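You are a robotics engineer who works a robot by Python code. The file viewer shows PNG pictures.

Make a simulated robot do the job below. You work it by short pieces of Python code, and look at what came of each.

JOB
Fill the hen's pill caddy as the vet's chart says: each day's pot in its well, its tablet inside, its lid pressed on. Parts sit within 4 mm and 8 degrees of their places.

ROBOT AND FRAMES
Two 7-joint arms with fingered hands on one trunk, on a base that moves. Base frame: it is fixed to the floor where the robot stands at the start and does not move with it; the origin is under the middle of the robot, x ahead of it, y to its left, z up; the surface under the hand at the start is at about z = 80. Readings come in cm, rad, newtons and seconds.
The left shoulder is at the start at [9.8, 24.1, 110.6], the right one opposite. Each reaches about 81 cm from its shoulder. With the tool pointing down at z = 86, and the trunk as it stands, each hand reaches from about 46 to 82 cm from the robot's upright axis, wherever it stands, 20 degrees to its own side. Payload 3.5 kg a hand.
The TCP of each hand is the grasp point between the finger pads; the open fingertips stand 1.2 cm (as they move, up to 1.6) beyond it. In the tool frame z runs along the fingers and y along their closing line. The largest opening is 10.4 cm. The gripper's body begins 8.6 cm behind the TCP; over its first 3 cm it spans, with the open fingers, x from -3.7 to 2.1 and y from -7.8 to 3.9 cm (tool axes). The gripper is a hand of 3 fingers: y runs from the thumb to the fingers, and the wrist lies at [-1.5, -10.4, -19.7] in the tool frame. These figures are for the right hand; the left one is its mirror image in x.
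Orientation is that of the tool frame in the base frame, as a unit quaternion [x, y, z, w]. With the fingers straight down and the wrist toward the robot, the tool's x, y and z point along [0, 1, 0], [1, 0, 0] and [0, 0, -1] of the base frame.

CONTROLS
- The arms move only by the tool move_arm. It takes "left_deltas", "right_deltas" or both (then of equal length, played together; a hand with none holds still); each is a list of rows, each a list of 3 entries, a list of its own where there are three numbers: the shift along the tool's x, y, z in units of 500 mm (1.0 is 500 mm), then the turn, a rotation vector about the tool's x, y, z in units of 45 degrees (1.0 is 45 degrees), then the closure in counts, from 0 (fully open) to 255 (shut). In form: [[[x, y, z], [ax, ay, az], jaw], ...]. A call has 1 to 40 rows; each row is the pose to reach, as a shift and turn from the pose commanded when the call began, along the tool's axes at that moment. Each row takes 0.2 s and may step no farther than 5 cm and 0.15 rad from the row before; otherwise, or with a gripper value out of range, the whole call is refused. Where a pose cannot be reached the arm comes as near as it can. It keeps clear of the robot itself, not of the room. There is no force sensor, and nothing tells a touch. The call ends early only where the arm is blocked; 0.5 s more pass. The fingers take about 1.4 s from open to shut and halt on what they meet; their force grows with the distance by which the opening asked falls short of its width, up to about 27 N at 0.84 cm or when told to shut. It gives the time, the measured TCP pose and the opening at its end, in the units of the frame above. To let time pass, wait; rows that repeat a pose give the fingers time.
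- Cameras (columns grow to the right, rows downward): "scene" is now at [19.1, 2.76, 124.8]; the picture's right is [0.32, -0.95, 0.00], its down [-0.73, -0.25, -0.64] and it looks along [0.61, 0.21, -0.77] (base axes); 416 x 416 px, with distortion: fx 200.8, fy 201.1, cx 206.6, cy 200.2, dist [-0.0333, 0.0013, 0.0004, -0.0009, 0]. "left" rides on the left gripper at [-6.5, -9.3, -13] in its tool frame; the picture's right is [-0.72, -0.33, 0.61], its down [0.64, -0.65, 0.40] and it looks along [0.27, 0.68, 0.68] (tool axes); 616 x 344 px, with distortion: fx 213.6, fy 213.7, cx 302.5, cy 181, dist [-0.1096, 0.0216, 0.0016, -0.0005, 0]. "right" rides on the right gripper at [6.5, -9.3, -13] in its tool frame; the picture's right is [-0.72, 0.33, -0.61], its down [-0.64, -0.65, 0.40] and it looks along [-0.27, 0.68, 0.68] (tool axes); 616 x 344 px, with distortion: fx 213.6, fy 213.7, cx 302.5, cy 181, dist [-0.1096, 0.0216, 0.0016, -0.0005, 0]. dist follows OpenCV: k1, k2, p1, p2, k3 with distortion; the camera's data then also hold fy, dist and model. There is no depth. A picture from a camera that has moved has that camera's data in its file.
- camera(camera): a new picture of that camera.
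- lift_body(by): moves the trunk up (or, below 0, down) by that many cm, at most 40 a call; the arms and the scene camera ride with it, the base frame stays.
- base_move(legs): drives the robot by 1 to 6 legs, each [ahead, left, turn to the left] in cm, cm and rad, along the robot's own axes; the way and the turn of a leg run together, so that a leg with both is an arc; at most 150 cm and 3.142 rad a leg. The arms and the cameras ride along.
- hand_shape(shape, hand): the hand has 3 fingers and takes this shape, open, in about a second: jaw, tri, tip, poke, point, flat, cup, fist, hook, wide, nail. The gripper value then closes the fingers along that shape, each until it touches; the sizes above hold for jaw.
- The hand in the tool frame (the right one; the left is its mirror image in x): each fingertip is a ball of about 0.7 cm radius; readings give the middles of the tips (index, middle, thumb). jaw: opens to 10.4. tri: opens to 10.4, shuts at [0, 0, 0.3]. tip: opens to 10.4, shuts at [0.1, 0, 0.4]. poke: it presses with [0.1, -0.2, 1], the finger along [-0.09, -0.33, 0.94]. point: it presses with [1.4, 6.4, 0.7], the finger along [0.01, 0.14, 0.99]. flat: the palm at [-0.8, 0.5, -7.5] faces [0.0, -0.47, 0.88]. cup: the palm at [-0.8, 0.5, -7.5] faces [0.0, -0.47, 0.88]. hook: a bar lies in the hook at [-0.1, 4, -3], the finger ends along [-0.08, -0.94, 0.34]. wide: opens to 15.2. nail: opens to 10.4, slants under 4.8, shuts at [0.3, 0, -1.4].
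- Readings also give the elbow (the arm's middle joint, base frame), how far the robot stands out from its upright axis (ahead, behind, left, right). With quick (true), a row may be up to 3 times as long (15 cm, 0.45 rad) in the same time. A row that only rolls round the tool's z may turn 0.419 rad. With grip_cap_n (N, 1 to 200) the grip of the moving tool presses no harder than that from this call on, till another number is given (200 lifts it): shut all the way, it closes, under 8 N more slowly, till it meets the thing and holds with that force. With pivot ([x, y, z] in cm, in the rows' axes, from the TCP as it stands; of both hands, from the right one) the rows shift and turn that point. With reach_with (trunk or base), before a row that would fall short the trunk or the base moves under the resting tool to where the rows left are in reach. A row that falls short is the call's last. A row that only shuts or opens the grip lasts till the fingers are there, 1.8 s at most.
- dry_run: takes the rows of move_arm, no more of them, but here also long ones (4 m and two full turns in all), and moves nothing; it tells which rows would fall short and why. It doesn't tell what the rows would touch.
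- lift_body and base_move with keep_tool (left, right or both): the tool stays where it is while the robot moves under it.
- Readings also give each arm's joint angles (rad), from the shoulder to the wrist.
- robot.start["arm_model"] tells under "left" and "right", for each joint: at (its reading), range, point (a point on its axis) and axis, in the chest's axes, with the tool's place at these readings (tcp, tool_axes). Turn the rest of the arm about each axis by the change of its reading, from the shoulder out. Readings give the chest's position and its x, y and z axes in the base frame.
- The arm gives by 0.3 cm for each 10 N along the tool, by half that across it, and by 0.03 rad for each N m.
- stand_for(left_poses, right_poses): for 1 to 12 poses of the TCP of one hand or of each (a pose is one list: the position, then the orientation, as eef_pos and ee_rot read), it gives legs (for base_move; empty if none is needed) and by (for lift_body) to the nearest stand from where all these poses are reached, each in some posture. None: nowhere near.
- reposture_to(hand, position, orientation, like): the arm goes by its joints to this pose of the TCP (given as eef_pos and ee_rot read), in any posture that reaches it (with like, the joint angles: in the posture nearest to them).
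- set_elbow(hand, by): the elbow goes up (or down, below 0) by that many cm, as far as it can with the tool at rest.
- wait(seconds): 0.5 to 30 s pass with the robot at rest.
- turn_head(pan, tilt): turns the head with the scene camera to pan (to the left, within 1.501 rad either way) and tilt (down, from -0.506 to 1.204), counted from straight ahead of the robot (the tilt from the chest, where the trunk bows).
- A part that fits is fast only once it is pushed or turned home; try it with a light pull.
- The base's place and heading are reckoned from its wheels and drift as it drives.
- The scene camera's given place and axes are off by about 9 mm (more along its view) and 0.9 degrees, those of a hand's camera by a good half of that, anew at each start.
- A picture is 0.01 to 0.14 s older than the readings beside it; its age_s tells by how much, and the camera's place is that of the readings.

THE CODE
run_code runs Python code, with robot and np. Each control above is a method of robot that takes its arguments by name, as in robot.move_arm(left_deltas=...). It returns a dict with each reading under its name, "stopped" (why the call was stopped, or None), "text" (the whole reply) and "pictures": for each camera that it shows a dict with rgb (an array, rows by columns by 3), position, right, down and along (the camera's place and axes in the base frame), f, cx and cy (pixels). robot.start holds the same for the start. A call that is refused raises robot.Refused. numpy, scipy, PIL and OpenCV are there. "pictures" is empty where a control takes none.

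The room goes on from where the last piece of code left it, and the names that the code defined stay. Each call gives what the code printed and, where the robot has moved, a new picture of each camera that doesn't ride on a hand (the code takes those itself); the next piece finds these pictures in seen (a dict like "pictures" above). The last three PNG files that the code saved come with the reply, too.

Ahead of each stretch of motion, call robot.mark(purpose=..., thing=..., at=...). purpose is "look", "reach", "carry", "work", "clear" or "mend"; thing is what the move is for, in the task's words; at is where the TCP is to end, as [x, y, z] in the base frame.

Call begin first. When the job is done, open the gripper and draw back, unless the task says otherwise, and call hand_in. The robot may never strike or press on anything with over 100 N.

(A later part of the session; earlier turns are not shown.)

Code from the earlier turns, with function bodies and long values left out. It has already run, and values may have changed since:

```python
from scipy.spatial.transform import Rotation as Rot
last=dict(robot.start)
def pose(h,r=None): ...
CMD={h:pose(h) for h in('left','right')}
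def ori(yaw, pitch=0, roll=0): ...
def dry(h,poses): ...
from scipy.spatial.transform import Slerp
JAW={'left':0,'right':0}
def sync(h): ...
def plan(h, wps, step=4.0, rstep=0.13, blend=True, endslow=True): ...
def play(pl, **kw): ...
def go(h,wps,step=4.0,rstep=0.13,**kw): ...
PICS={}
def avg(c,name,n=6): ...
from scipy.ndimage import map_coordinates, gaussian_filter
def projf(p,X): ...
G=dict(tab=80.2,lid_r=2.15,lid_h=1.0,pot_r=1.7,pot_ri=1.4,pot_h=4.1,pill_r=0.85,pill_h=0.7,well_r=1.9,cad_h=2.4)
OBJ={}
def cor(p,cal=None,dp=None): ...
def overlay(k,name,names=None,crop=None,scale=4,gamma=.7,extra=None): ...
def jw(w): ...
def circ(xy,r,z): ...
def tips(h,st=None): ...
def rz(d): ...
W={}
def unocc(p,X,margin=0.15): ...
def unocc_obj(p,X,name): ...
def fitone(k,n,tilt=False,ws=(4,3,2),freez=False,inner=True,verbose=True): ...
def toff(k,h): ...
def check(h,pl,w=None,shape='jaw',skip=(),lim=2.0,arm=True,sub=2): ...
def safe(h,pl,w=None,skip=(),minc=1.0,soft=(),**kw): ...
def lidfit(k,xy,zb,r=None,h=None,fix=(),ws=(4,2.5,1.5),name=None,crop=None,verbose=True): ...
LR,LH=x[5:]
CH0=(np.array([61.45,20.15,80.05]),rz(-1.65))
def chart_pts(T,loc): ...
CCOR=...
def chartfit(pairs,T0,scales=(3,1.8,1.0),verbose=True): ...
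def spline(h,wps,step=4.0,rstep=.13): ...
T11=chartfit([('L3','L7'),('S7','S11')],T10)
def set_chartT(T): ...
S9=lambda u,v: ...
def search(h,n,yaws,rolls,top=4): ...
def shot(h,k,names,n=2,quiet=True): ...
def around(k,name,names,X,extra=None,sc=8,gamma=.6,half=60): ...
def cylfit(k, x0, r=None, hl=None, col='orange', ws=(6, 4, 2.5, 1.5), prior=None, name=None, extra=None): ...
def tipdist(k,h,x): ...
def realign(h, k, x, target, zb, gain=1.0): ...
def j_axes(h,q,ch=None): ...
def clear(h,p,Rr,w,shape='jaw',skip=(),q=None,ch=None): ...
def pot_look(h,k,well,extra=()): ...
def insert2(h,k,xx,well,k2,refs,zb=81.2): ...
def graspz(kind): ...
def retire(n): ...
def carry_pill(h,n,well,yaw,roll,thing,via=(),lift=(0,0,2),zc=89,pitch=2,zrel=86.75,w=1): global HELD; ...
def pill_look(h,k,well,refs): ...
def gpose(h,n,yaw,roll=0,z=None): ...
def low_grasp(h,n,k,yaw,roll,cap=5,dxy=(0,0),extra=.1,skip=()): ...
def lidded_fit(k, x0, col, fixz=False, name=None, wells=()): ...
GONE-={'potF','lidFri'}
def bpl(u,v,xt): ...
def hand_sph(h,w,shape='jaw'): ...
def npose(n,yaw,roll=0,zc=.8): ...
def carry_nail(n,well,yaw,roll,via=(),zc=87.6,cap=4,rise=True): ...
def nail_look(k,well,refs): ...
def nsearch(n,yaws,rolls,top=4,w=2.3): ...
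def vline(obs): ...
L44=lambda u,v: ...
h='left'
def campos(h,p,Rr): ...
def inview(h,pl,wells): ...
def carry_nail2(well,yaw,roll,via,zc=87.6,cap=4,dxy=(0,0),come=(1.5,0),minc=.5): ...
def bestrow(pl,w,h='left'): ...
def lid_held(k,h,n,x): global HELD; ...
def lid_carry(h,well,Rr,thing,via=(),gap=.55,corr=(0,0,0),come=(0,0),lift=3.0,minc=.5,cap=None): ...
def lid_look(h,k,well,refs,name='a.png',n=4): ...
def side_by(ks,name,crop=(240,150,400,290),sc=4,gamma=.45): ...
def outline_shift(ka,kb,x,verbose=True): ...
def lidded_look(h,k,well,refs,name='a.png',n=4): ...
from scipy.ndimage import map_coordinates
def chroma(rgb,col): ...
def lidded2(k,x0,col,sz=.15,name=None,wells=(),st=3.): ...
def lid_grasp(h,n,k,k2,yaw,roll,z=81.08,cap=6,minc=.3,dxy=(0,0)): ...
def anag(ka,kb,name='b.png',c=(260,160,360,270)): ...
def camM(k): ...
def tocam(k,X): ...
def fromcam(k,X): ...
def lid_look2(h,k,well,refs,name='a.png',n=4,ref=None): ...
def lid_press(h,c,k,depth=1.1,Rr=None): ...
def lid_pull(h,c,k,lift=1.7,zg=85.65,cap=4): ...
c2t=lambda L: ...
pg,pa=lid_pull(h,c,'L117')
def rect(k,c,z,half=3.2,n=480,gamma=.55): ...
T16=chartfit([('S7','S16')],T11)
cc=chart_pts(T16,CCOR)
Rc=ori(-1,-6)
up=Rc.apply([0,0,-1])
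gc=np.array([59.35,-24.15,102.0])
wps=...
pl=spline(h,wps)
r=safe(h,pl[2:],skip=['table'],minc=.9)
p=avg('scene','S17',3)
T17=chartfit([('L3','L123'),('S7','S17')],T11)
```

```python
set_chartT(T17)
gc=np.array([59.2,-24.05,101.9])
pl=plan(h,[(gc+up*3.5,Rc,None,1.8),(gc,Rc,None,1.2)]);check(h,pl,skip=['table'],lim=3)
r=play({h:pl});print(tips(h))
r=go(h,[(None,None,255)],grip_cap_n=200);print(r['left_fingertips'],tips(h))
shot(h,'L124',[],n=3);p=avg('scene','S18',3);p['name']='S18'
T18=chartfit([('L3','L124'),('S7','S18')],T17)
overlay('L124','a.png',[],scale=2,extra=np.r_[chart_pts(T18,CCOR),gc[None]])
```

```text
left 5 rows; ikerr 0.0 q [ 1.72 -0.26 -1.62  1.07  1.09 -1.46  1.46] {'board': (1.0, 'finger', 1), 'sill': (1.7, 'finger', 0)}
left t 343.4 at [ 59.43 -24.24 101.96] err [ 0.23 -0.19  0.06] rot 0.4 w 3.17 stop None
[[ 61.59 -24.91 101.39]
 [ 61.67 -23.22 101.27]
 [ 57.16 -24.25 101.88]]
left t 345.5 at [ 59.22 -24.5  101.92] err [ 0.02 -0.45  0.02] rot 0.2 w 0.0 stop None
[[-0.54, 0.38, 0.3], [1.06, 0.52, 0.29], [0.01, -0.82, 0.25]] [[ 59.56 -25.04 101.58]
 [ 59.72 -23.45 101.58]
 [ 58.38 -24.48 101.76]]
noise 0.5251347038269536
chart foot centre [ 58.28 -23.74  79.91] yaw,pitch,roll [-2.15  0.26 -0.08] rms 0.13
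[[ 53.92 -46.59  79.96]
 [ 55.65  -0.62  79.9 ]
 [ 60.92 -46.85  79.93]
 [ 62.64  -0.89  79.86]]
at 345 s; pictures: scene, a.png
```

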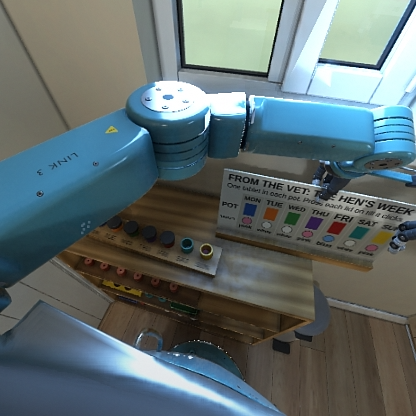

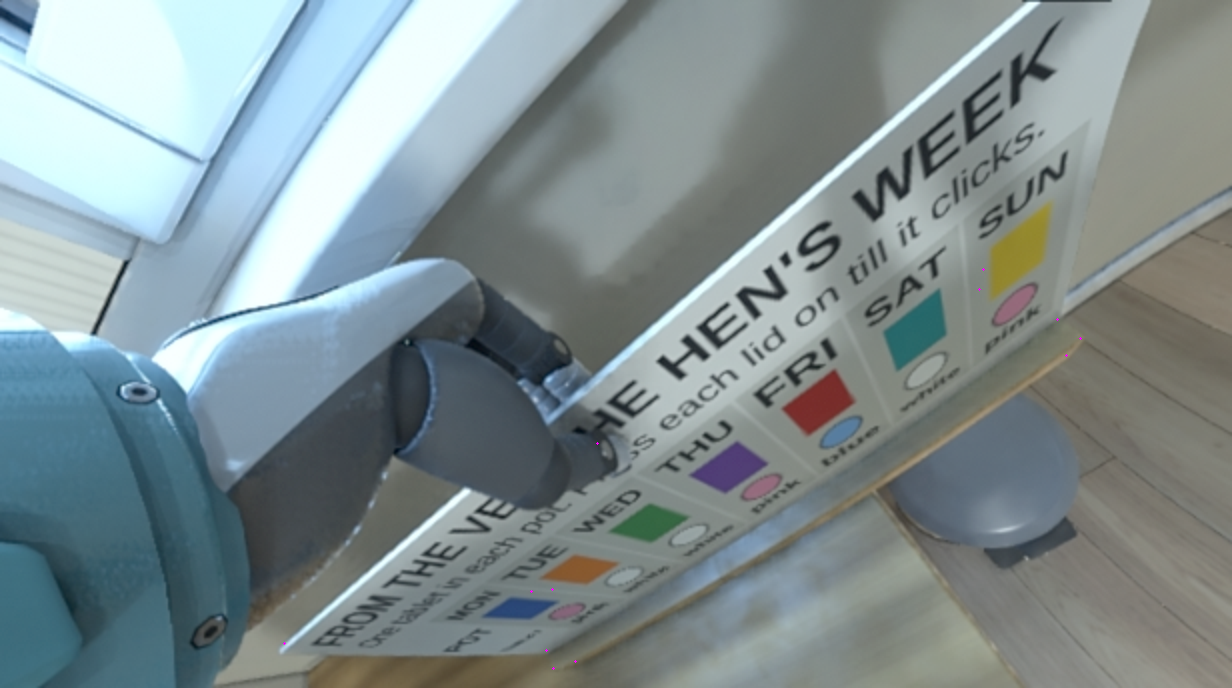

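```python
W.pop('foot');W.pop('board')
robot.mark(purpose='carry',thing="vet's chart (back to its place)",at=[62.3,20,102.1])
Rk=ori(1,-6)
pl=plan(h,[(gc+[.1,0,1],ori(0,-6),None,.6),(gc+[.3,0,3.2],Rk,None,1.1)]);check(h,pl,0,skip=['table'],lim=4)
r=play({h:pl});print(r['left_fingertips'])
shot(h,'L125',[],n=3);p=avg('scene','S19',3);p['name']='S19'
T19=chartfit([('L3','L125'),('S7','S19')],(T18[0]+[.3,0,3.2],T18[1]))
overlay('L125','a.png',[],scale=2,extra=np.r_[chart_pts(T19,CCOR),gc[None]])
```

```text
left 5 rows; ikerr 0.0 q [ 1.78 -0.29 -1.59  1.    1.14 -1.5   1.44] {'sill': (2.7, 'palm', 3)}
left t 346.9 at [ 59.59 -24.25 105.19] err [ 0.09 -0.2   0.09] rot 0.2 w 0.0 stop None
[[-0.46, 0.42, 0.33], [1.1, 0.36, 0.27], [0.01, -0.82, 0.25]]
noise 0.5267322492730442
chart foot centre [ 59.63 -24.12  83.15] yaw,pitch,roll [ 0.43 -2.6  -0.67] rms 0.117
[[ 56.3  -47.14  83.26]
 [ 55.97  -1.15  82.72]
 [ 63.29 -47.09  83.58]
 [ 62.97  -1.09  83.04]]
at 347 s; pictures: scene, a.png
```

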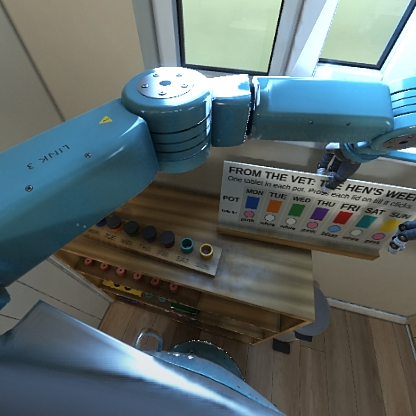

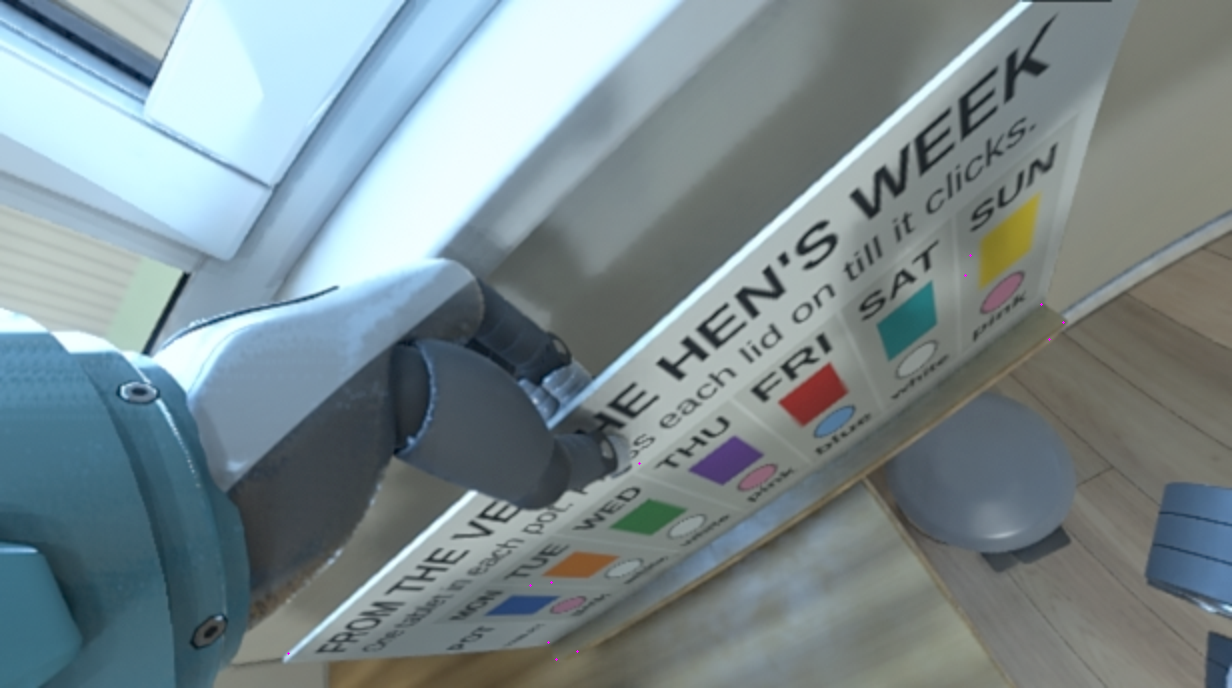

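```python
p0=CMD[h][0];p1=np.array([61.4,20.2,104.6]);Rk2=ori(-1,-6)
n=22;s=np.r_[0,np.cumsum(np.minimum(np.minimum(np.arange(1,n+1),np.arange(n,0,-1))/4,1))];s=s/s[-1]
sl=Slerp([0,1],Rot.concatenate([CMD[h][1],Rk2]))
pl=[[p0+(p1-p0)*t+[.25*np.sin(np.pi*t),0,.25*np.sin(np.pi*t)],sl(min(1,t*2.5)),255] for t in s[1:]]
print(np.diff(s).max()*np.linalg.norm(p1-p0))
r=safe(h,pl,0,skip=['table'],minc=1.5)
shot(h,'L126',[],n=3);p=avg('scene','S20',3);p['name']='S20'
T20=chartfit([('L3','L126'),('S7','S20')],(T19[0]+p1-p0,rz(-2)*T19[1]))
overlay('L126','a.png',[],scale=2,extra=np.r_[chart_pts(T20,CCOR)])
```

```text
2.331241807631928
left 22 rows; ikerr 0.0 q [ 1.77  1.16 -1.59  2.02  1.18 -1.31  1.01] {}
left t 351.7 at [ 61.43  20.07 104.79] err [ 0.03 -0.13  0.19] rot 0.2 w 0.06 stop None
noise 0.5246363077159532
chart foot centre [61.27 20.57 82.62] yaw,pitch,roll [ 0.59 -1.92 -0.  ] rms 0.073
[[58.01 -2.47 82.5 ]
 [57.54 43.53 82.5 ]
 [65.01 -2.39 82.74]
 [64.53 43.6  82.74]]
at 352 s; pictures: scene, a.png
```

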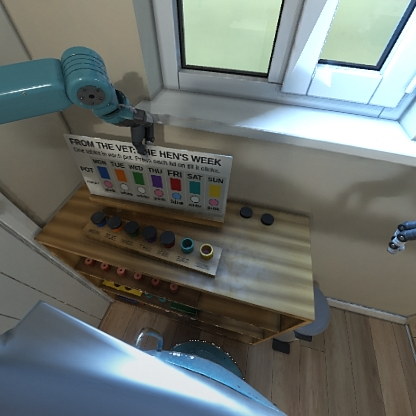

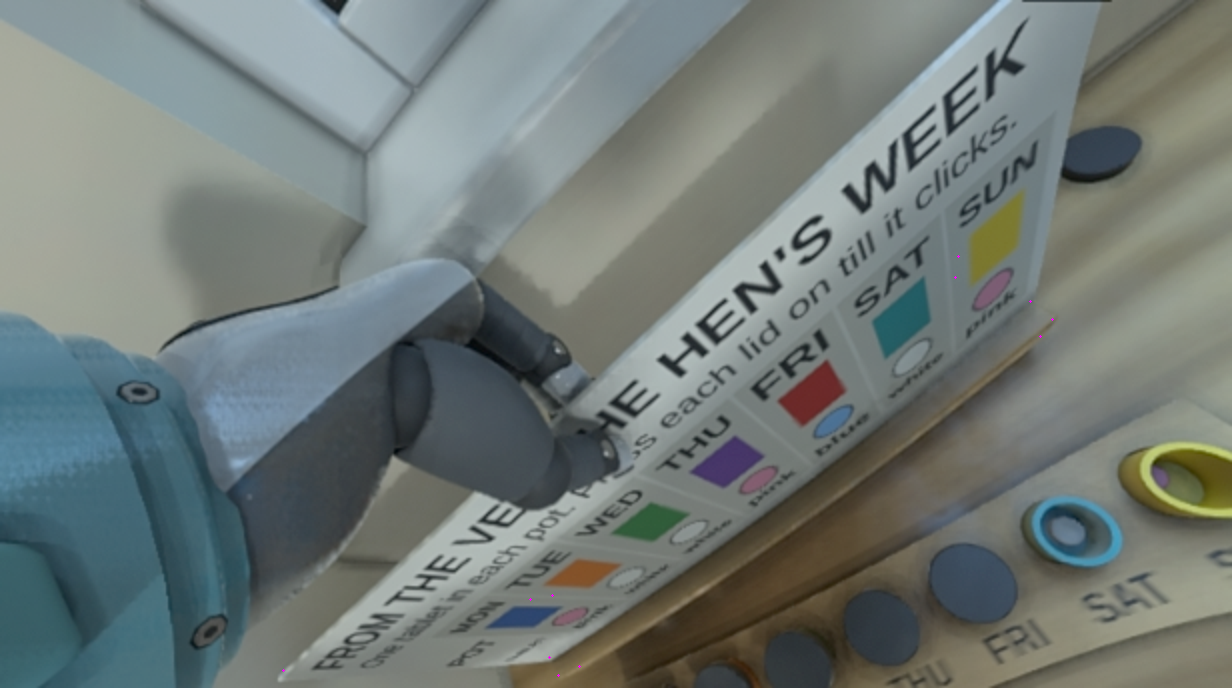

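```python
Rk3=ori(-3.1,-6);pa_=CMD[h][0]+[.18,-.4,0]
pl=plan(h,[(pa_+[0,0,-1],Rk3,None,1),(pa_+[0,0,-2.0],None,None,.6),(pa_+[.1,0,-2.45],None,None,.5),(pa_+[.75,0,-2.62],None,None,.4)])
r=safe(h,pl,0,skip=['table'],minc=1.5)
shot(h,'L127',[],n=3);p=avg('scene','S21',3);p['name']='S21'
T21=chartfit([('L3','L127'),('S7','S21')],CH0)
```

```text
left 7 rows; ikerr 0.0 q [ 1.71  1.13 -1.61  1.97  1.13 -1.23  0.99] {'sill': (1.7, 'palm', 6)}
left t 353.4 at [ 62.34  19.69 102.  ] err [ 0.01 -0.11  0.02] rot 0.2 w 0.0 stop None
noise 0.5257252593694626
chart foot centre [61.91 20.08 80.05] yaw,pitch,roll [ 2.37 -1.3   0.02] rms 0.076
[[59.36 -3.04 79.96]
 [57.46 42.92 79.98]
 [66.36 -2.75 80.12]
 [64.45 43.21 80.14]]
at 353 s; pictures: scene
```

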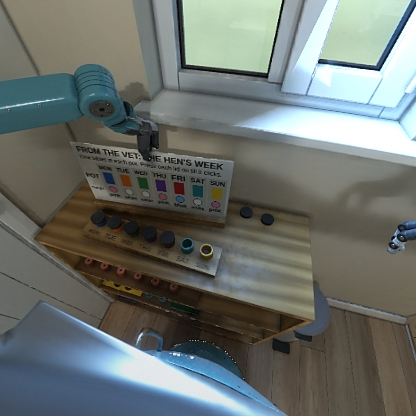

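```python
robot.mark(purpose='clear',thing="vet's chart",at=[45,36,106])
r=go(h,[(CMD[h][0]+[.25,0,0],None,jw(1.2)),(None,None,jw(3))]);print(tips(h))
shot(h,'L128',[],n=3);p=avg('scene','S22',3);p['name']='S22'
T22=chartfit([('L3','L128'),('S7','S22')],T21)
overlay('L128','a.png',[],scale=2,extra=np.r_[chart_pts(T22,CCOR)])
set_chartT(T22);sync('right');print(CMD['right'],JAW)
search('right','lidC',range(-20,110,10),[0,-5,-10,5]);search('right','lidD',range(-20,110,10),[0,-5,5])
```

```text
left t 354.7 at [ 62.55  19.62 102.07] err [-0.03 -0.18  0.09] rot 0.0 w 3.22 stop None
[[ 64.91  19.   101.49]
 [ 64.81  20.59 101.58]
 [ 60.32  19.71 101.97]]
noise 0.5247244951430261
chart foot centre [61.99 19.94 79.96] yaw,pitch,roll [ 2.36  0.12 -0.1 ] rms 0.073
[[59.44 -3.19 80.01]
 [57.55 42.77 79.93]
 [66.44 -2.9  79.99]
 [64.54 43.06 79.92]]
(array([ 43.62, -37.37, 105.15]), Rotation.from_matrix(array([[-0.57,  0.82,  0.  ],
                            [ 0.82,  0.57,  0.  ],
                            [ 0.  ,  0.  , -1.  ]]))) {'left': 181.4423076923077, 'right': 117.69230769230765}
   lidC roll 0 [(0.8, 70, 'wall', 'palm'), (0.6, 80, 'wall', 'wrist'), (0.6, 60, 'wall', 'finger'), (0.1, 50, 'wall', 'finger')]
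   lidC roll -5 [(1.4, 70, 'lidD', 'thumb'), (1.2, 80, 'lidD', 'thumb'), (1.0, 60, 'wall', 'finger'), (0.4, 90, 'wall', 'wrist')]
   lidC roll -10 [(1.5, 70, 'foot', 'finger'), (1.3, 80, 'lidD', 'thumb'), (1.3, 60, 'wall', 'finger'), (1.2, 90, 'lidD', 'thumb')]
   lidC roll 5 [(0.1, 70, 'wall', 'palm'), (-0.0, 60, 'wall', 'palm'), (-0.2, 50, 'wall', 'finger'), (-0.6, 40, 'wall', 'finger')]
   lidD roll 0 [(1.1, 80, 'lidC', 'finger'), (1.1, 50, 'wall', 'finger'), (1.0, 70, 'lidC', 'finger'), (1.0, 60, 'lidC', 'finger')]
   lidD roll -5 [(1.2, 50, 'lidC', 'finger'), (1.1, 80, 'lidC', 'finger'), (1.0, 90, 'lidC', 'finger'), (0.9, 70, 'lidC', 'finger')]
   lidD roll 5 [(1.0, 70, 'lidC', 'finger'), (1.0, 60, 'wall', 'palm'), (0.8, 50, 'wall', 'finger'), (0.4, 40, 'wall', 'finger')]
at 355 s; pictures: scene, a.png
```

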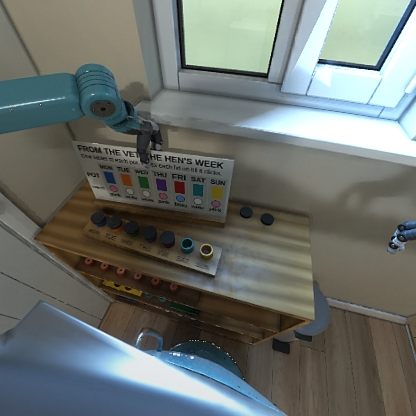

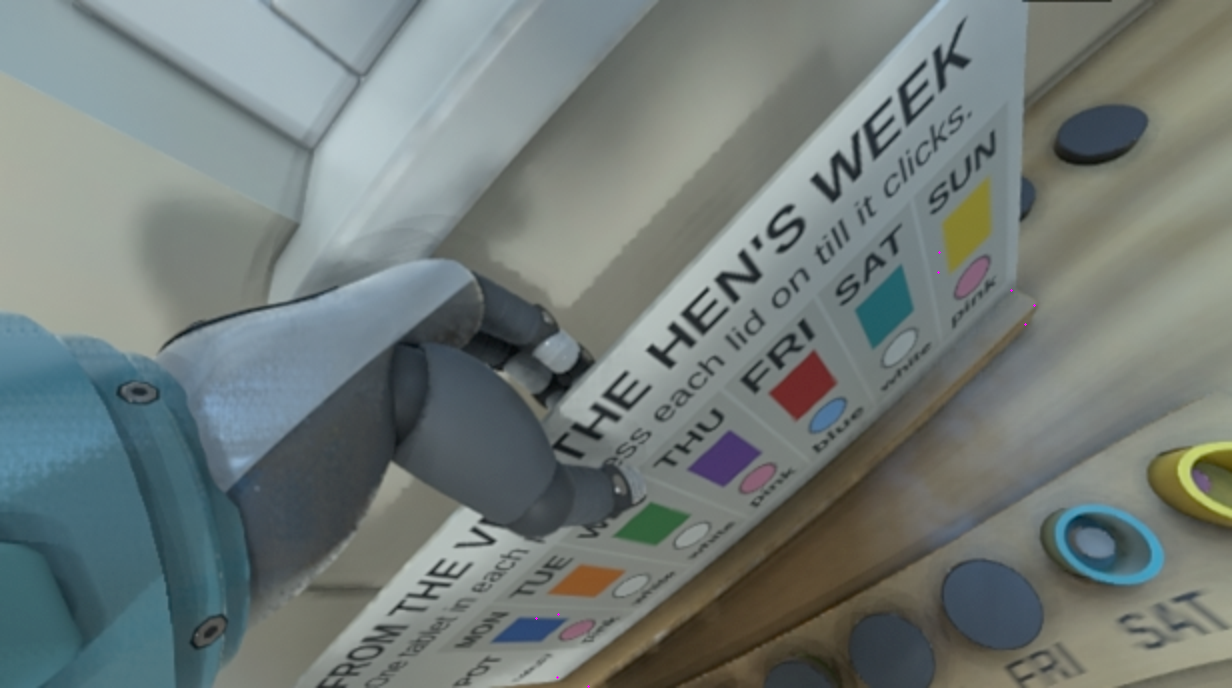

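```python
p0=CMD['left'][0]
for pit,dx in [(-6,.3),(0,.3),(4,.3),(4,.5),(8,.4)]:
    plL=plan('left',[(p0+[dx*.5,0,2.2],ori(-3,(pit-6)/2),None,1.2),(p0+[dx,0,4.6],ori(-3,pit),None,1.2),(p0+[dx-2,0,5.3],None,None,1.5),(p0+[-8,2,5.5],None,None,3)])
    print(pit,dx);check('left',plL,skip=['table'],lim=3)
hr='right'
for n,yaw,roll in [('lidD',20,0),('lidD',30,0),('lidD',40,0),('lidD',50,0),('lidD',60,0),('lidC',60,-5),('lidC',65,-5),('lidC',70,-5),('lidC',70,-2)]:
    g,Rg=gpose(hr,n,yaw,roll,z=81.05);pre=g+[-.3,0,3.2]
    pl=spline(hr,[([55,-28,96],ori((35+yaw)/2,1.2,0)),(pre+[-2,-1,2.5],Rg),(pre,Rg,None,1.8),(g,Rg,None,1.5)])
    print(n,yaw,roll);check(hr,pl,skip=['table',n]+(['lidD'] if n=='lidC' else []),lim=3)
```

```text
-6 0.3
left 10 rows; ikerr 0.0 q [ 1.82  1.35 -1.52  2.27  1.26 -1.4   1.01] {'board': (0.2, 'finger', 2), 'sill': (0.5, 'finger', 4)}
0 0.3
left 10 rows; ikerr 0.0 q [ 1.8   1.4  -1.53  2.35  1.15 -1.34  1.06] {'board': (0.2, 'finger', 2), 'sill': (0.9, 'finger', 3)}
4 0.3
left 10 rows; ikerr 0.0 q [ 1.79  1.44 -1.53  2.41  1.06 -1.3   1.1 ] {'board': (0.2, 'finger', 2), 'sill': (1.1, 'finger', 3)}
4 0.5
left 10 rows; ikerr 0.0 q [ 1.79  1.44 -1.53  2.41  1.06 -1.3   1.1 ] {'board': (0.4, 'finger', 0), 'sill': (0.9, 'finger', 3)}
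8 0.4
left 10 rows; ikerr 0.0 q [ 1.76  1.47 -1.54  2.46  0.96 -1.27  1.15] {'board': (0.3, 'finger', 1), 'sill': (1.2, 'finger', 2)}
lidD 20 0
right 14 rows; ikerr 0.0 q [ 0.98  0.31 -1.17  1.25  0.61 -0.87  0.48] {'wall': (0.1, 'finger', 13), 'lidC': (2.8, 'finger', 13)}
lidD 30 0
right 14 rows; ikerr 0.0 q [ 1.    0.32 -1.17  1.2   0.8  -0.81  0.2 ] {'wall': (0.3, 'finger', 13), 'lidC': (2.2, 'finger', 13)}
lidD 40 0
right 14 rows; ikerr 0.0 q [ 1.02  0.32 -1.17  1.13  1.03 -0.78 -0.13] {'wall': (0.6, 'finger', 13), 'lidC': (1.6, 'finger', 13)}
lidD 50 0
right 14 rows; ikerr 0.0 q [ 1.04  0.29 -1.14  1.03  1.24 -0.81 -0.48] {'wall': (1.1, 'finger', 12), 'lidC': (1.2, 'finger', 13)}
lidD 60 0
right 14 rows; ikerr 0.0 q [ 1.07  0.24 -1.11  0.89  1.4  -0.89 -0.81] {'lidC': (0.9, 'finger', 13), 'wall': (1.6, 'finger', 12)}
lidC 60 -5
right 16 rows; ikerr 0.0 q [ 1.09  0.07 -1.17  0.82  1.24 -0.79 -0.67] {'wall': (0.9, 'finger', 15), 'foot': (2.1, 'finger', 15)}
lidC 65 -5
right 16 rows; ikerr 0.0 q [ 1.11  0.04 -1.15  0.74  1.33 -0.83 -0.85] {'wall': (1.3, 'finger', 14), 'foot': (1.8, 'finger', 15), 'sill': (2.5, 'j6', 10)}
lidC 70 -5
right 16 rows; ikerr 0.0 q [ 1.13 -0.   -1.12  0.64  1.41 -0.87 -1.03] {'wall': (1.6, 'palm', 14), 'foot': (1.6, 'finger', 15), 'sill': (2.0, 'j6', 10)}
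lidC 70 -2
right 16 rows; ikerr 0.0 q [ 1.16 -0.07 -1.08  0.47  1.48 -0.92 -1.13] {'wall': (1.1, 'palm', 15), 'sill': (1.4, 'j6', 10), 'foot': (1.7, 'finger', 15)}
at 355 s; pictures: none, as the robot has not moved
```

```python
p0=CMD['left'][0];dx=.4
plL=plan('left',[(p0+[dx*.5,0,2.2],ori(-3,-1),None,1.2),(p0+[dx,0,4.7],ori(-3,4),None,1.3),(p0+[dx-1.8,0,5.4],None,None,1.9)])
sav=CMD['left'];CMD['left']=(plL[-1][0],plL[-1][1]);plL+=spline('left',[([56,24,107.5],ori(0,3)),([51,40,102],ori(10,0),jw(5.5))]);CMD['left']=sav
check('left',plL,skip=['table'],lim=6)
yaw,roll=50,-3
g,Rg=gpose(hr,'lidD',yaw,roll,z=81.05);pre=g+[-.3,0,3.2]
plR=spline(hr,[([55,-28,96],ori((35+yaw)/2,1.2,0)),(pre+[-2,-1,2.5],Rg),(pre,Rg,None,1.8)])
check(hr,plR,skip=['table'],lim=3)
print(dry('left',[(x[0],x[1]) for x in plL]))
print(dry(hr,[(x[0],x[1]) for x in plR]+[(g,Rg),(g+[0,0,6],Rg),(np.array([54,-6,89]),ori(30,1.2,roll)),(np.array([48.6,6.2,87.5]),ori(10,1.2,roll)),(np.array([48.6,6.2,85.6]),ori(10,1.2,roll))]))
```

```text
left 14 rows; ikerr 0.0 q [ 1.71  1.9  -1.63  2.21  1.13 -1.03  0.73] {'board': (0.3, 'finger', 1), 'sill': (1.0, 'finger', 2), 'lwall': (3.9, 'elbow', 10), 'wall': (5.5, 'finger', 0)}
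right 12 rows; ikerr 0.0 q [ 1.07  0.35 -1.16  1.2   1.13 -0.86 -0.32] {'wall': (1.5, 'finger', 11), 'lidD': (2.3, 'thumb', 11), 'lidC': (2.8, 'finger', 11)}
every row is in reach
left fingertips at the last pose, as now bent (base frame): [[53.4, 39.7, 101.8], [53.0, 41.3, 101.8], [48.7, 39.4, 101.8]]
every row is in reach
right fingertips at the last pose, as now bent (base frame): [[51.8, 7.5, 85.3], [52.1, 5.8, 85.4], [45.0, 5.6, 85.3]]
at 355 s; pictures: scene
```

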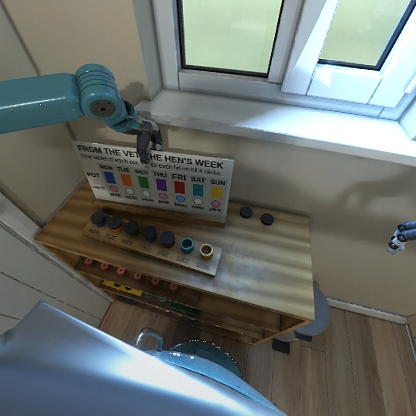

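```python
plL=plan('left',[(p0+[dx*.5,0,2.2],ori(-3,-1),None,1.2),(p0+[dx,0,4.7],ori(-3,4),None,1.3),(p0+[dx-1.8,0,5.4],None,None,1.9)])
n0=len(plL)
sav=CMD['left'];CMD['left']=(plL[-1][0],plL[-1][1]);plL+=spline('left',[([56,23,107.5],ori(0,3)),([52,33,103],ori(10,0),jw(5.5))]);CMD['left']=sav
check('left',plL,skip=['table'],lim=6)
robot.mark(purpose='clear',thing="vet's chart",at=[52,33,103])
r=play({'left':plL})
robot.mark(purpose='reach',thing='lid (Saturday)',at=list(g))
r=safe(hr,plR,skip=['table'],minc=1.0);print(r['right_joint angles'],r['right_fingertips'])
shot(hr,'R22',['lidD','lidC']);print(toff('R22',hr),OBJ['lidD']['xy'],OBJ['lidC']['xy'])
around('R22','a.png',['lidD','lidC'],[66.1,-17,80.5],sc=5,half=100)
p=avg('scene','S23',3);p['name']='S23';T23=chartfit([('S7','S23')],T22)
```

```text
left 12 rows; ikerr 0.0 q [ 1.72  1.74 -1.61  2.35  1.03 -1.19  1.01] {'board': (0.3, 'finger', 1), 'sill': (1.0, 'finger', 2), 'lwall': (3.9, 'elbow', 10), 'wall': (5.5, 'finger', 0)}
left t 357.5 at [ 51.89  32.84 103.15] err [-0.11 -0.16  0.15] rot 0.2 w 5.3 stop None
right 12 rows; ikerr 0.0 q [ 1.07  0.35 -1.16  1.19  1.14 -0.85 -0.33] {'wall': (1.5, 'finger', 11)}
right t 360.2 at [ 65.52 -16.97  84.18] err [-0.09 -0.07 -0.1 ] rot 0.3 w 5.49 stop None
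[1.047, 0.344, -1.121, 1.197, 1.112, -0.878, -0.335] [[0.72, 3.49, 0.39], [-1.12, 3.52, 0.45], [0.02, -3.6, 0.23]]
R22 dp [ 0.03 -0.05 -0.02] [0.09 0.13 0.14] {'lidD': 30, 'lidC': 40}
[-0.06 -0.02 -0.03] [ 66.07 -17.09] [67.33 -9.61]
noise 0.5242531380422694
chart foot centre [62.04 20.1  79.83] yaw,pitch,roll [2.63 0.04 0.23] rms 0.083
[[59.6  -3.03 79.74]
 [57.49 42.92 79.93]
 [66.6  -2.71 79.74]
 [64.48 43.24 79.92]]
at 360 s; pictures: scene, a.png
```

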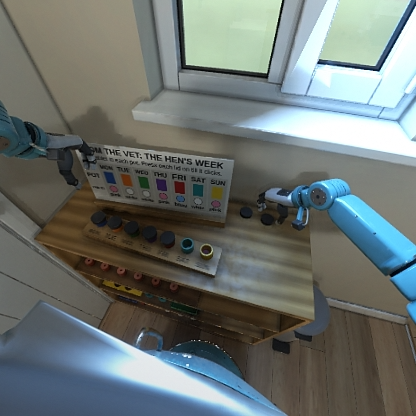

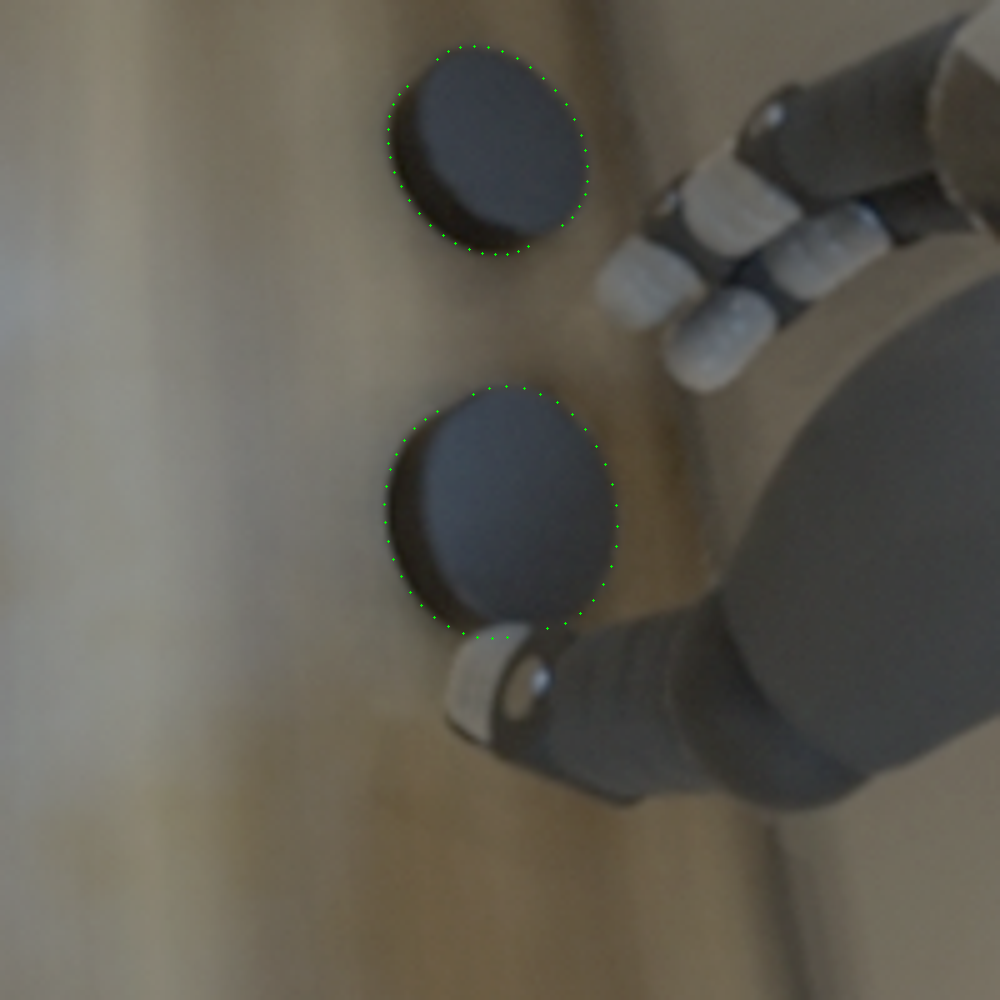

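```python
h='right'
x=lid_grasp(h,'lidD','R22','R23',50,-3,z=81.05)
Ms=[];cs=[]
for k in PICS:
    if k.startswith('R') and 'state' in PICS[k] and k[1:].isdigit():
        p=cor(PICS[k],None,{});P_,Q_=pose('right',PICS[k]['state']);Ms.append(Q_.inv()*Rot.from_matrix(np.array([p['right'],p['down'],p['along']]).T));cs.append(Q_.inv().apply(p['position']-P_))
MTR=Rot.concatenate(Ms).mean();CTR=np.mean(cs,0);print(CTR,np.std(cs,0))
c2tR=lambda L:MTR.apply(L)+CTR
L=tocam('R23',np.r_[x[:2],G['tab']]);print(L,c2tR(L))
```

```text
right 3 rows; ikerr 0.0 q [ 1.02  0.29 -1.12  1.07  1.14 -0.81 -0.44] {'lidC': (1.1, 'finger', 2), 'wall': (1.2, 'finger', 0)}
right t 361.3 at [ 65.93 -16.85  81.3 ] err [-0.04  0.04  0.22] rot 0.4 w 5.56 stop None
[[ 67.65 -13.73  80.95]
 [ 69.08 -14.89  80.98]
 [ 63.52 -19.65  80.83]]
right t 362.8 at [ 65.93 -16.88  81.27] err [-0.04  0.01  0.19] rot 0.4 w 3.53 stop None
[[0.57, 1.87, 0.42], [-1.08, 1.95, 0.41], [0.0, -3.44, 0.26]]
R23 bottom centre [ 65.34 -17.58  80.32] tilt deg [1.56 0.26] r,h [2.18 1.17] n [20, 19, 27] med 0.22
R23 bottom centre [ 65.6  -17.53  79.96] tilt deg [ 0.13 -0.01] r,h [2.18 1.27] n [20, 20, 27] med 0.17
R23 bottom centre [ 65.64 -17.54  79.96] tilt deg [ 1.83 -0.54] r,h [2.25 1.17] n [20, 19, 26] med 0.25
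[ 65.93 -16.88  81.27] [-0.14 -0.71  1.3 ]
[  6.93  -8.83 -12.8 ] [0.1  0.08 0.07]
[-0.99  4.99 17.08] [-0.12 -0.73  1.43]
at 363 s; pictures: scene, a.png
```

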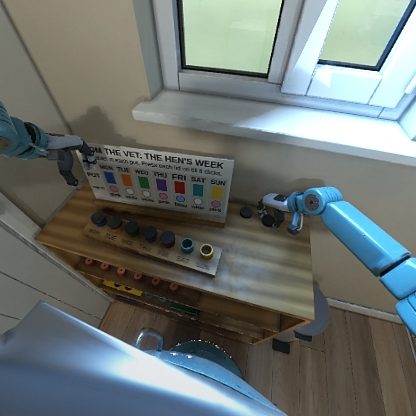

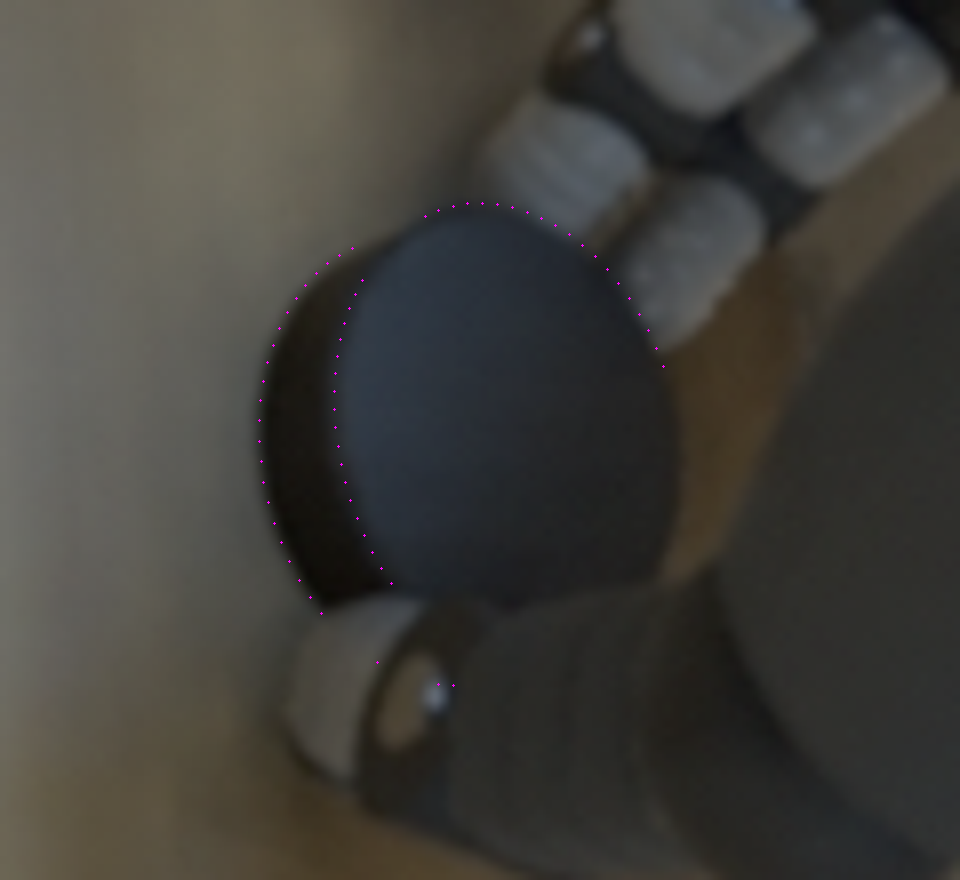

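```python
lid_held('R23',h,'lidD',x);LC=tocam('R23',[65.57,-17.54,80.05]);HELD=c2tR(LC);print(HELD)
OBJ['lidFri']['dz']=4.35;OBJ['lid_thu']['dz']=4.3;OBJ['lid_thu']['xy']=np.array([49.62,18.15])
res=lid_carry(h,'sat',ori(8,1.2,-3),'lid (Saturday)',via=[([62.5,-15,87.5],ori(45,1.2,-3)),([52,-5,90],ori(20,1.2,-3))],corr=(0,0,0.1),come=(.3,-1.5),gap=2.5)
x=lid_look2(h,'R24','sat',['pot_sat'],name=None,ref='R23')
xb=lidfit('R24',x[:2],x[2],LR,LH,fix=())
around('R24','a.png',['pot_sat','pot_sun','lidFri','lid_thu'],[48.6,6.2,85],extra=np.r_[circ(x[:2],LR,x[2]),circ(x[:2],LR,x[2]+LH)],sc=4,half=125,gamma=.5)
```

```text
HELD [-0.14 -0.71  1.3 ]
[-0.07 -0.78  1.34]
right 13 rows; ikerr 0.0 q [ 0.84 -0.22 -1.32  1.56  0.04 -1.68  1.1 ] {'wall': (1.4, 'finger', 0), 'lidC': (1.7, 'finger', 0)}
right t 365.8 at [49.23  6.21 89.22] err [-0.07 -0.16  0.16] rot 0.1 w 3.41 stop None
[[0.57, 1.87, 0.42], [-1.08, 1.95, 0.41], [0.09, -3.37, 0.3]] [1.018, -0.192, -1.475, 1.573, 0.243, -1.663, 1.29]
R24 dp [-0.04  0.03 -0.03] [-0.08 -0.08  0.01] {'pot_sat': 19}
lid [48.37  6.11 87.84] kin [48.51  5.97 87.88] pot [48.58  6.14] corr [0.21 0.03] gap 2.53 w 3.41
R24 bottom centre [48.34  6.25 87.84] tilt deg [ 0.09 -0.18] r,h [2.08 1.39] n [21, 21, 30] med 0.15
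R24 bottom centre [48.72  5.98 87.27] tilt deg [ 0.35 -0.24] r,h [2.18 1.44] n [21, 18, 31] med 0.14
at 366 s; pictures: scene, b.png, a.png
```

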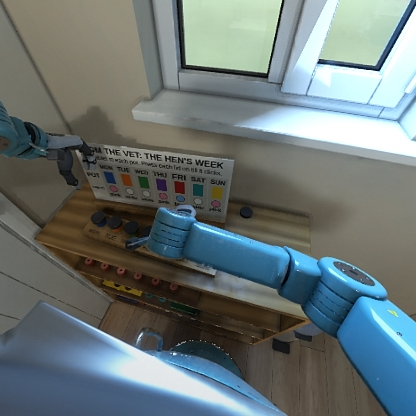

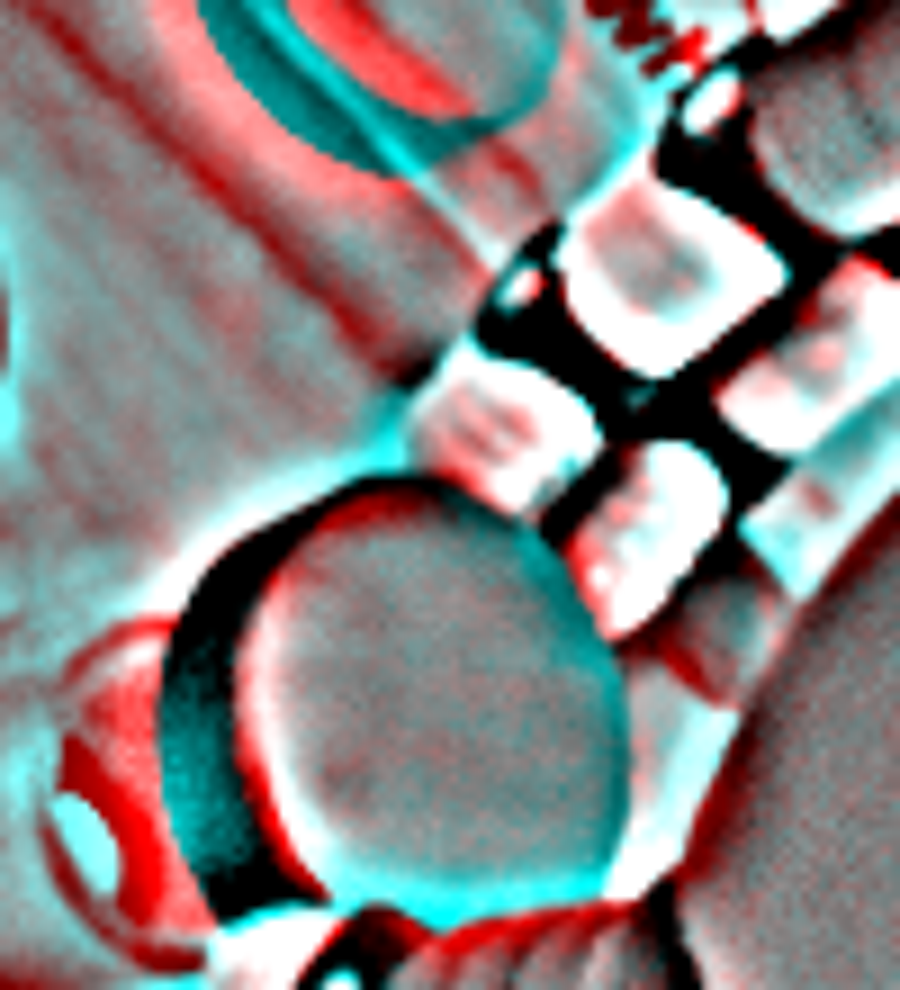

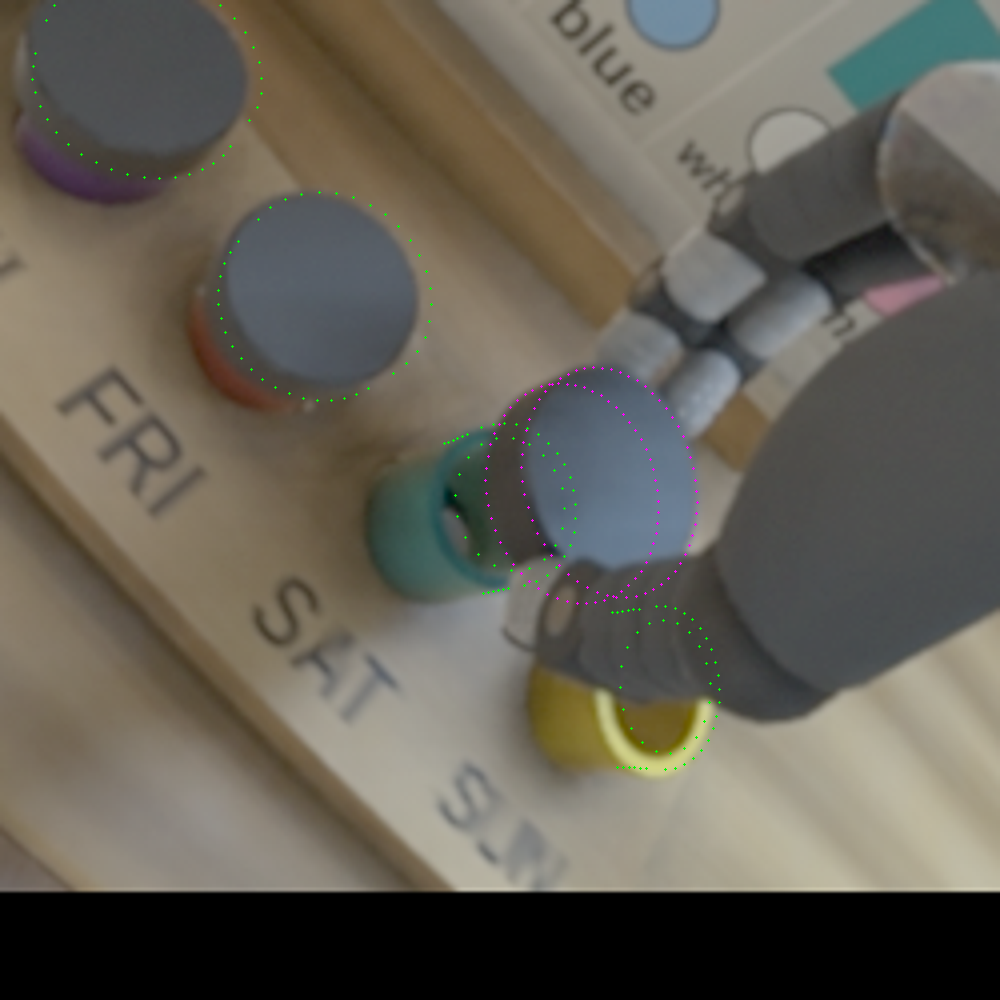

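```python
import copy
OBJ['held']['on']=True;xx=fromcam('R24',LC);OBJ['held']['xy']=xx[:2];OBJ['held']['dz']=xx[2]-G['tab']
for n in['pot_sat','pot_sun']:
    OBJ['tmp']=copy.deepcopy(OBJ[n]);OBJ['tmp']['dz']=1.27;GONE.add('tmp');fitone('R24','tmp');print(n,OBJ[n]['xy'],OBJ['tmp']['xy'])
    around('R24','a.png' if n=='pot_sat' else 'b.png',['tmp'],np.r_[OBJ[n]['xy'],85],sc=9,half=50,gamma=.5)
OBJ['held']['on']=False
for n in ['lidFri','lid_thu']:
    lidfit('R24',OBJ[n]['xy']+[-.1,.2],84.3,LR,LH,fix=(2,));lidfit('R24',OBJ[n]['xy']+[-.1,.2],84.3,LR,LH,fix=())
```

```text
tmp xy [48.55  6.14] lean [0. 0.] dz 1.27 n 12 med 0.13
pot_sat [48.58  6.14] [48.55  6.14]
tmp xy [47.77  0.54] lean [-0.  0.] dz 1.27 n 35 med 0.17
pot_sun [48.03  0.31] [47.77  0.54]
R24 bottom centre [48.88 12.38 84.3 ] tilt deg [ 3.72 -1.44] r,h [2.18 1.17] n [40, 30, 30] med 0.22
R24 bottom centre [48.87 12.38 84.31] tilt deg [ 3.82 -1.44] r,h [2.18 1.17] n [40, 30, 30] med 0.21
R24 bottom centre [49.3  18.27 84.3 ] tilt deg [1.39 1.2 ] r,h [2.17 1.17] n [40, 28, 33] med 0.21
R24 bottom centre [49.34 18.3  84.23] tilt deg [1.05 1.11] r,h [2.18 1.17] n [40, 27, 33] med 0.21
at 366 s; pictures: a.png, b.png
```

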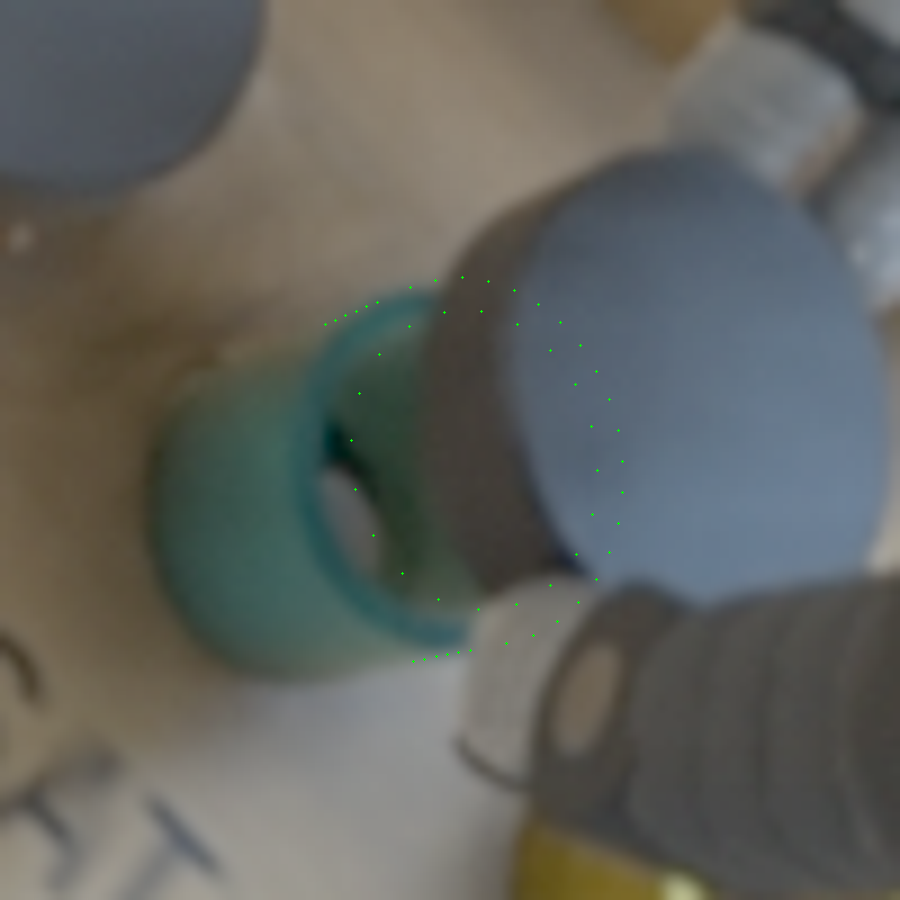

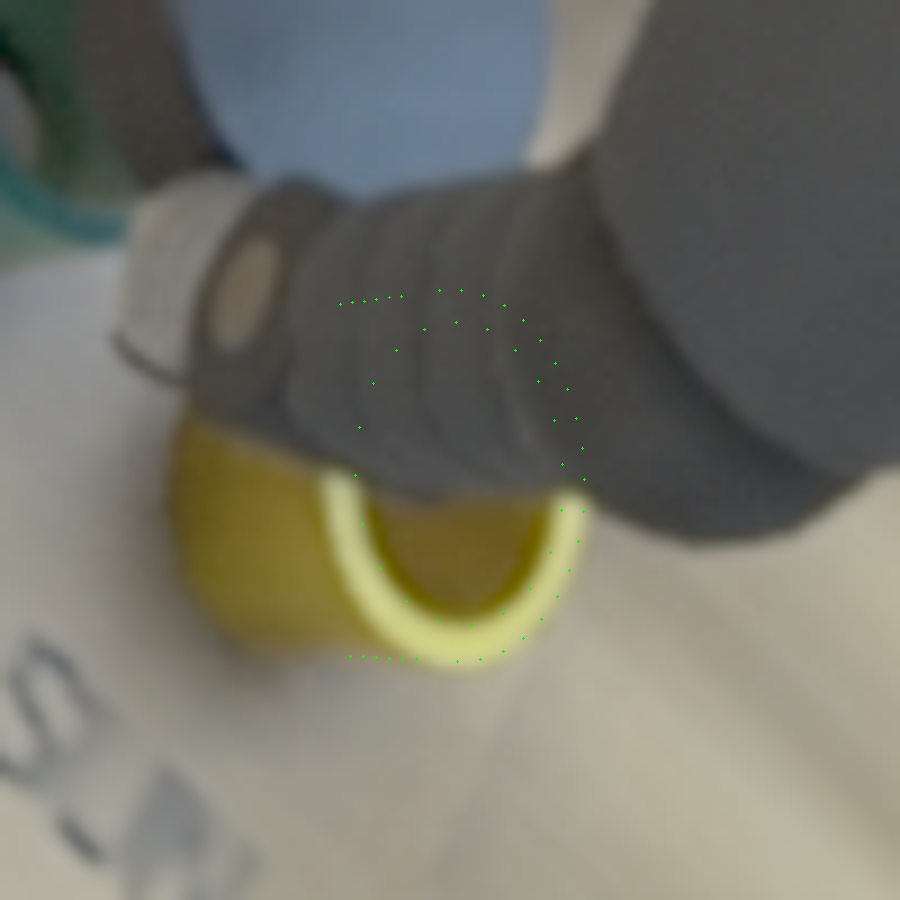

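```python
OBJ['held']['on']=True
OBJ['tmp']=copy.deepcopy(OBJ['pot_sat']);OBJ['tmp']['dz']=1.27;OBJ['tmp']['xy']=np.array([48.33,6.36]);fitone('R24','tmp',ws=(1.5,1.2,1))
p=cor(PICS['R24']);c=OBJ['tmp']['xy'].copy()
# ridge fit on the dark teal rim ring
C=p['rgb'].astype(float);F=gaussian_filter((C[...,2]-C[...,0])/(C.sum(2)+10),.5)
th=np.radians(np.linspace(60,260,60))
def score(c,zz=85.36):
    X=np.c_[c[0]+1.6*np.cos(th),c[1]+1.6*np.sin(th),np.full(60,zz)];ok=unocc(p,X,0)&unocc_obj(p,X,'tmp');q=projf(p,X)
    return map_coordinates(F,[q[:,1],q[:,0]],order=1)[ok].mean()
from scipy.optimize import minimize
s=minimize(lambda c:-score(c),c,method='Nelder-Mead',options=dict(initial_simplex=[c,c+[.1,0],c+[0,.1]],xatol=.005));print('ridge',s.x)
OBJ['held']['on']=False
around('R24','a.png',['tmp'],[48.6,6.2,85],extra=circ(s.x,1.6,85.36),sc=9,half=50,gamma=.5)
xx=fromcam('R24',LC);print(xx)
around('R24','b.png',[],xx+[0,0,.5],extra=np.r_[circ(xx[:2],LR,xx[2]),circ(xx[:2],LR,xx[2]+LH)],sc=10,half=45,gamma=.5)
```

```text
tmp xy [48.33  6.29] lean [-0.  0.] dz 1.27 n 10 med 0.22
ridge [48.27  6.33]
[48.37  6.11 87.84]
at 366 s; pictures: a.png, b.png
```

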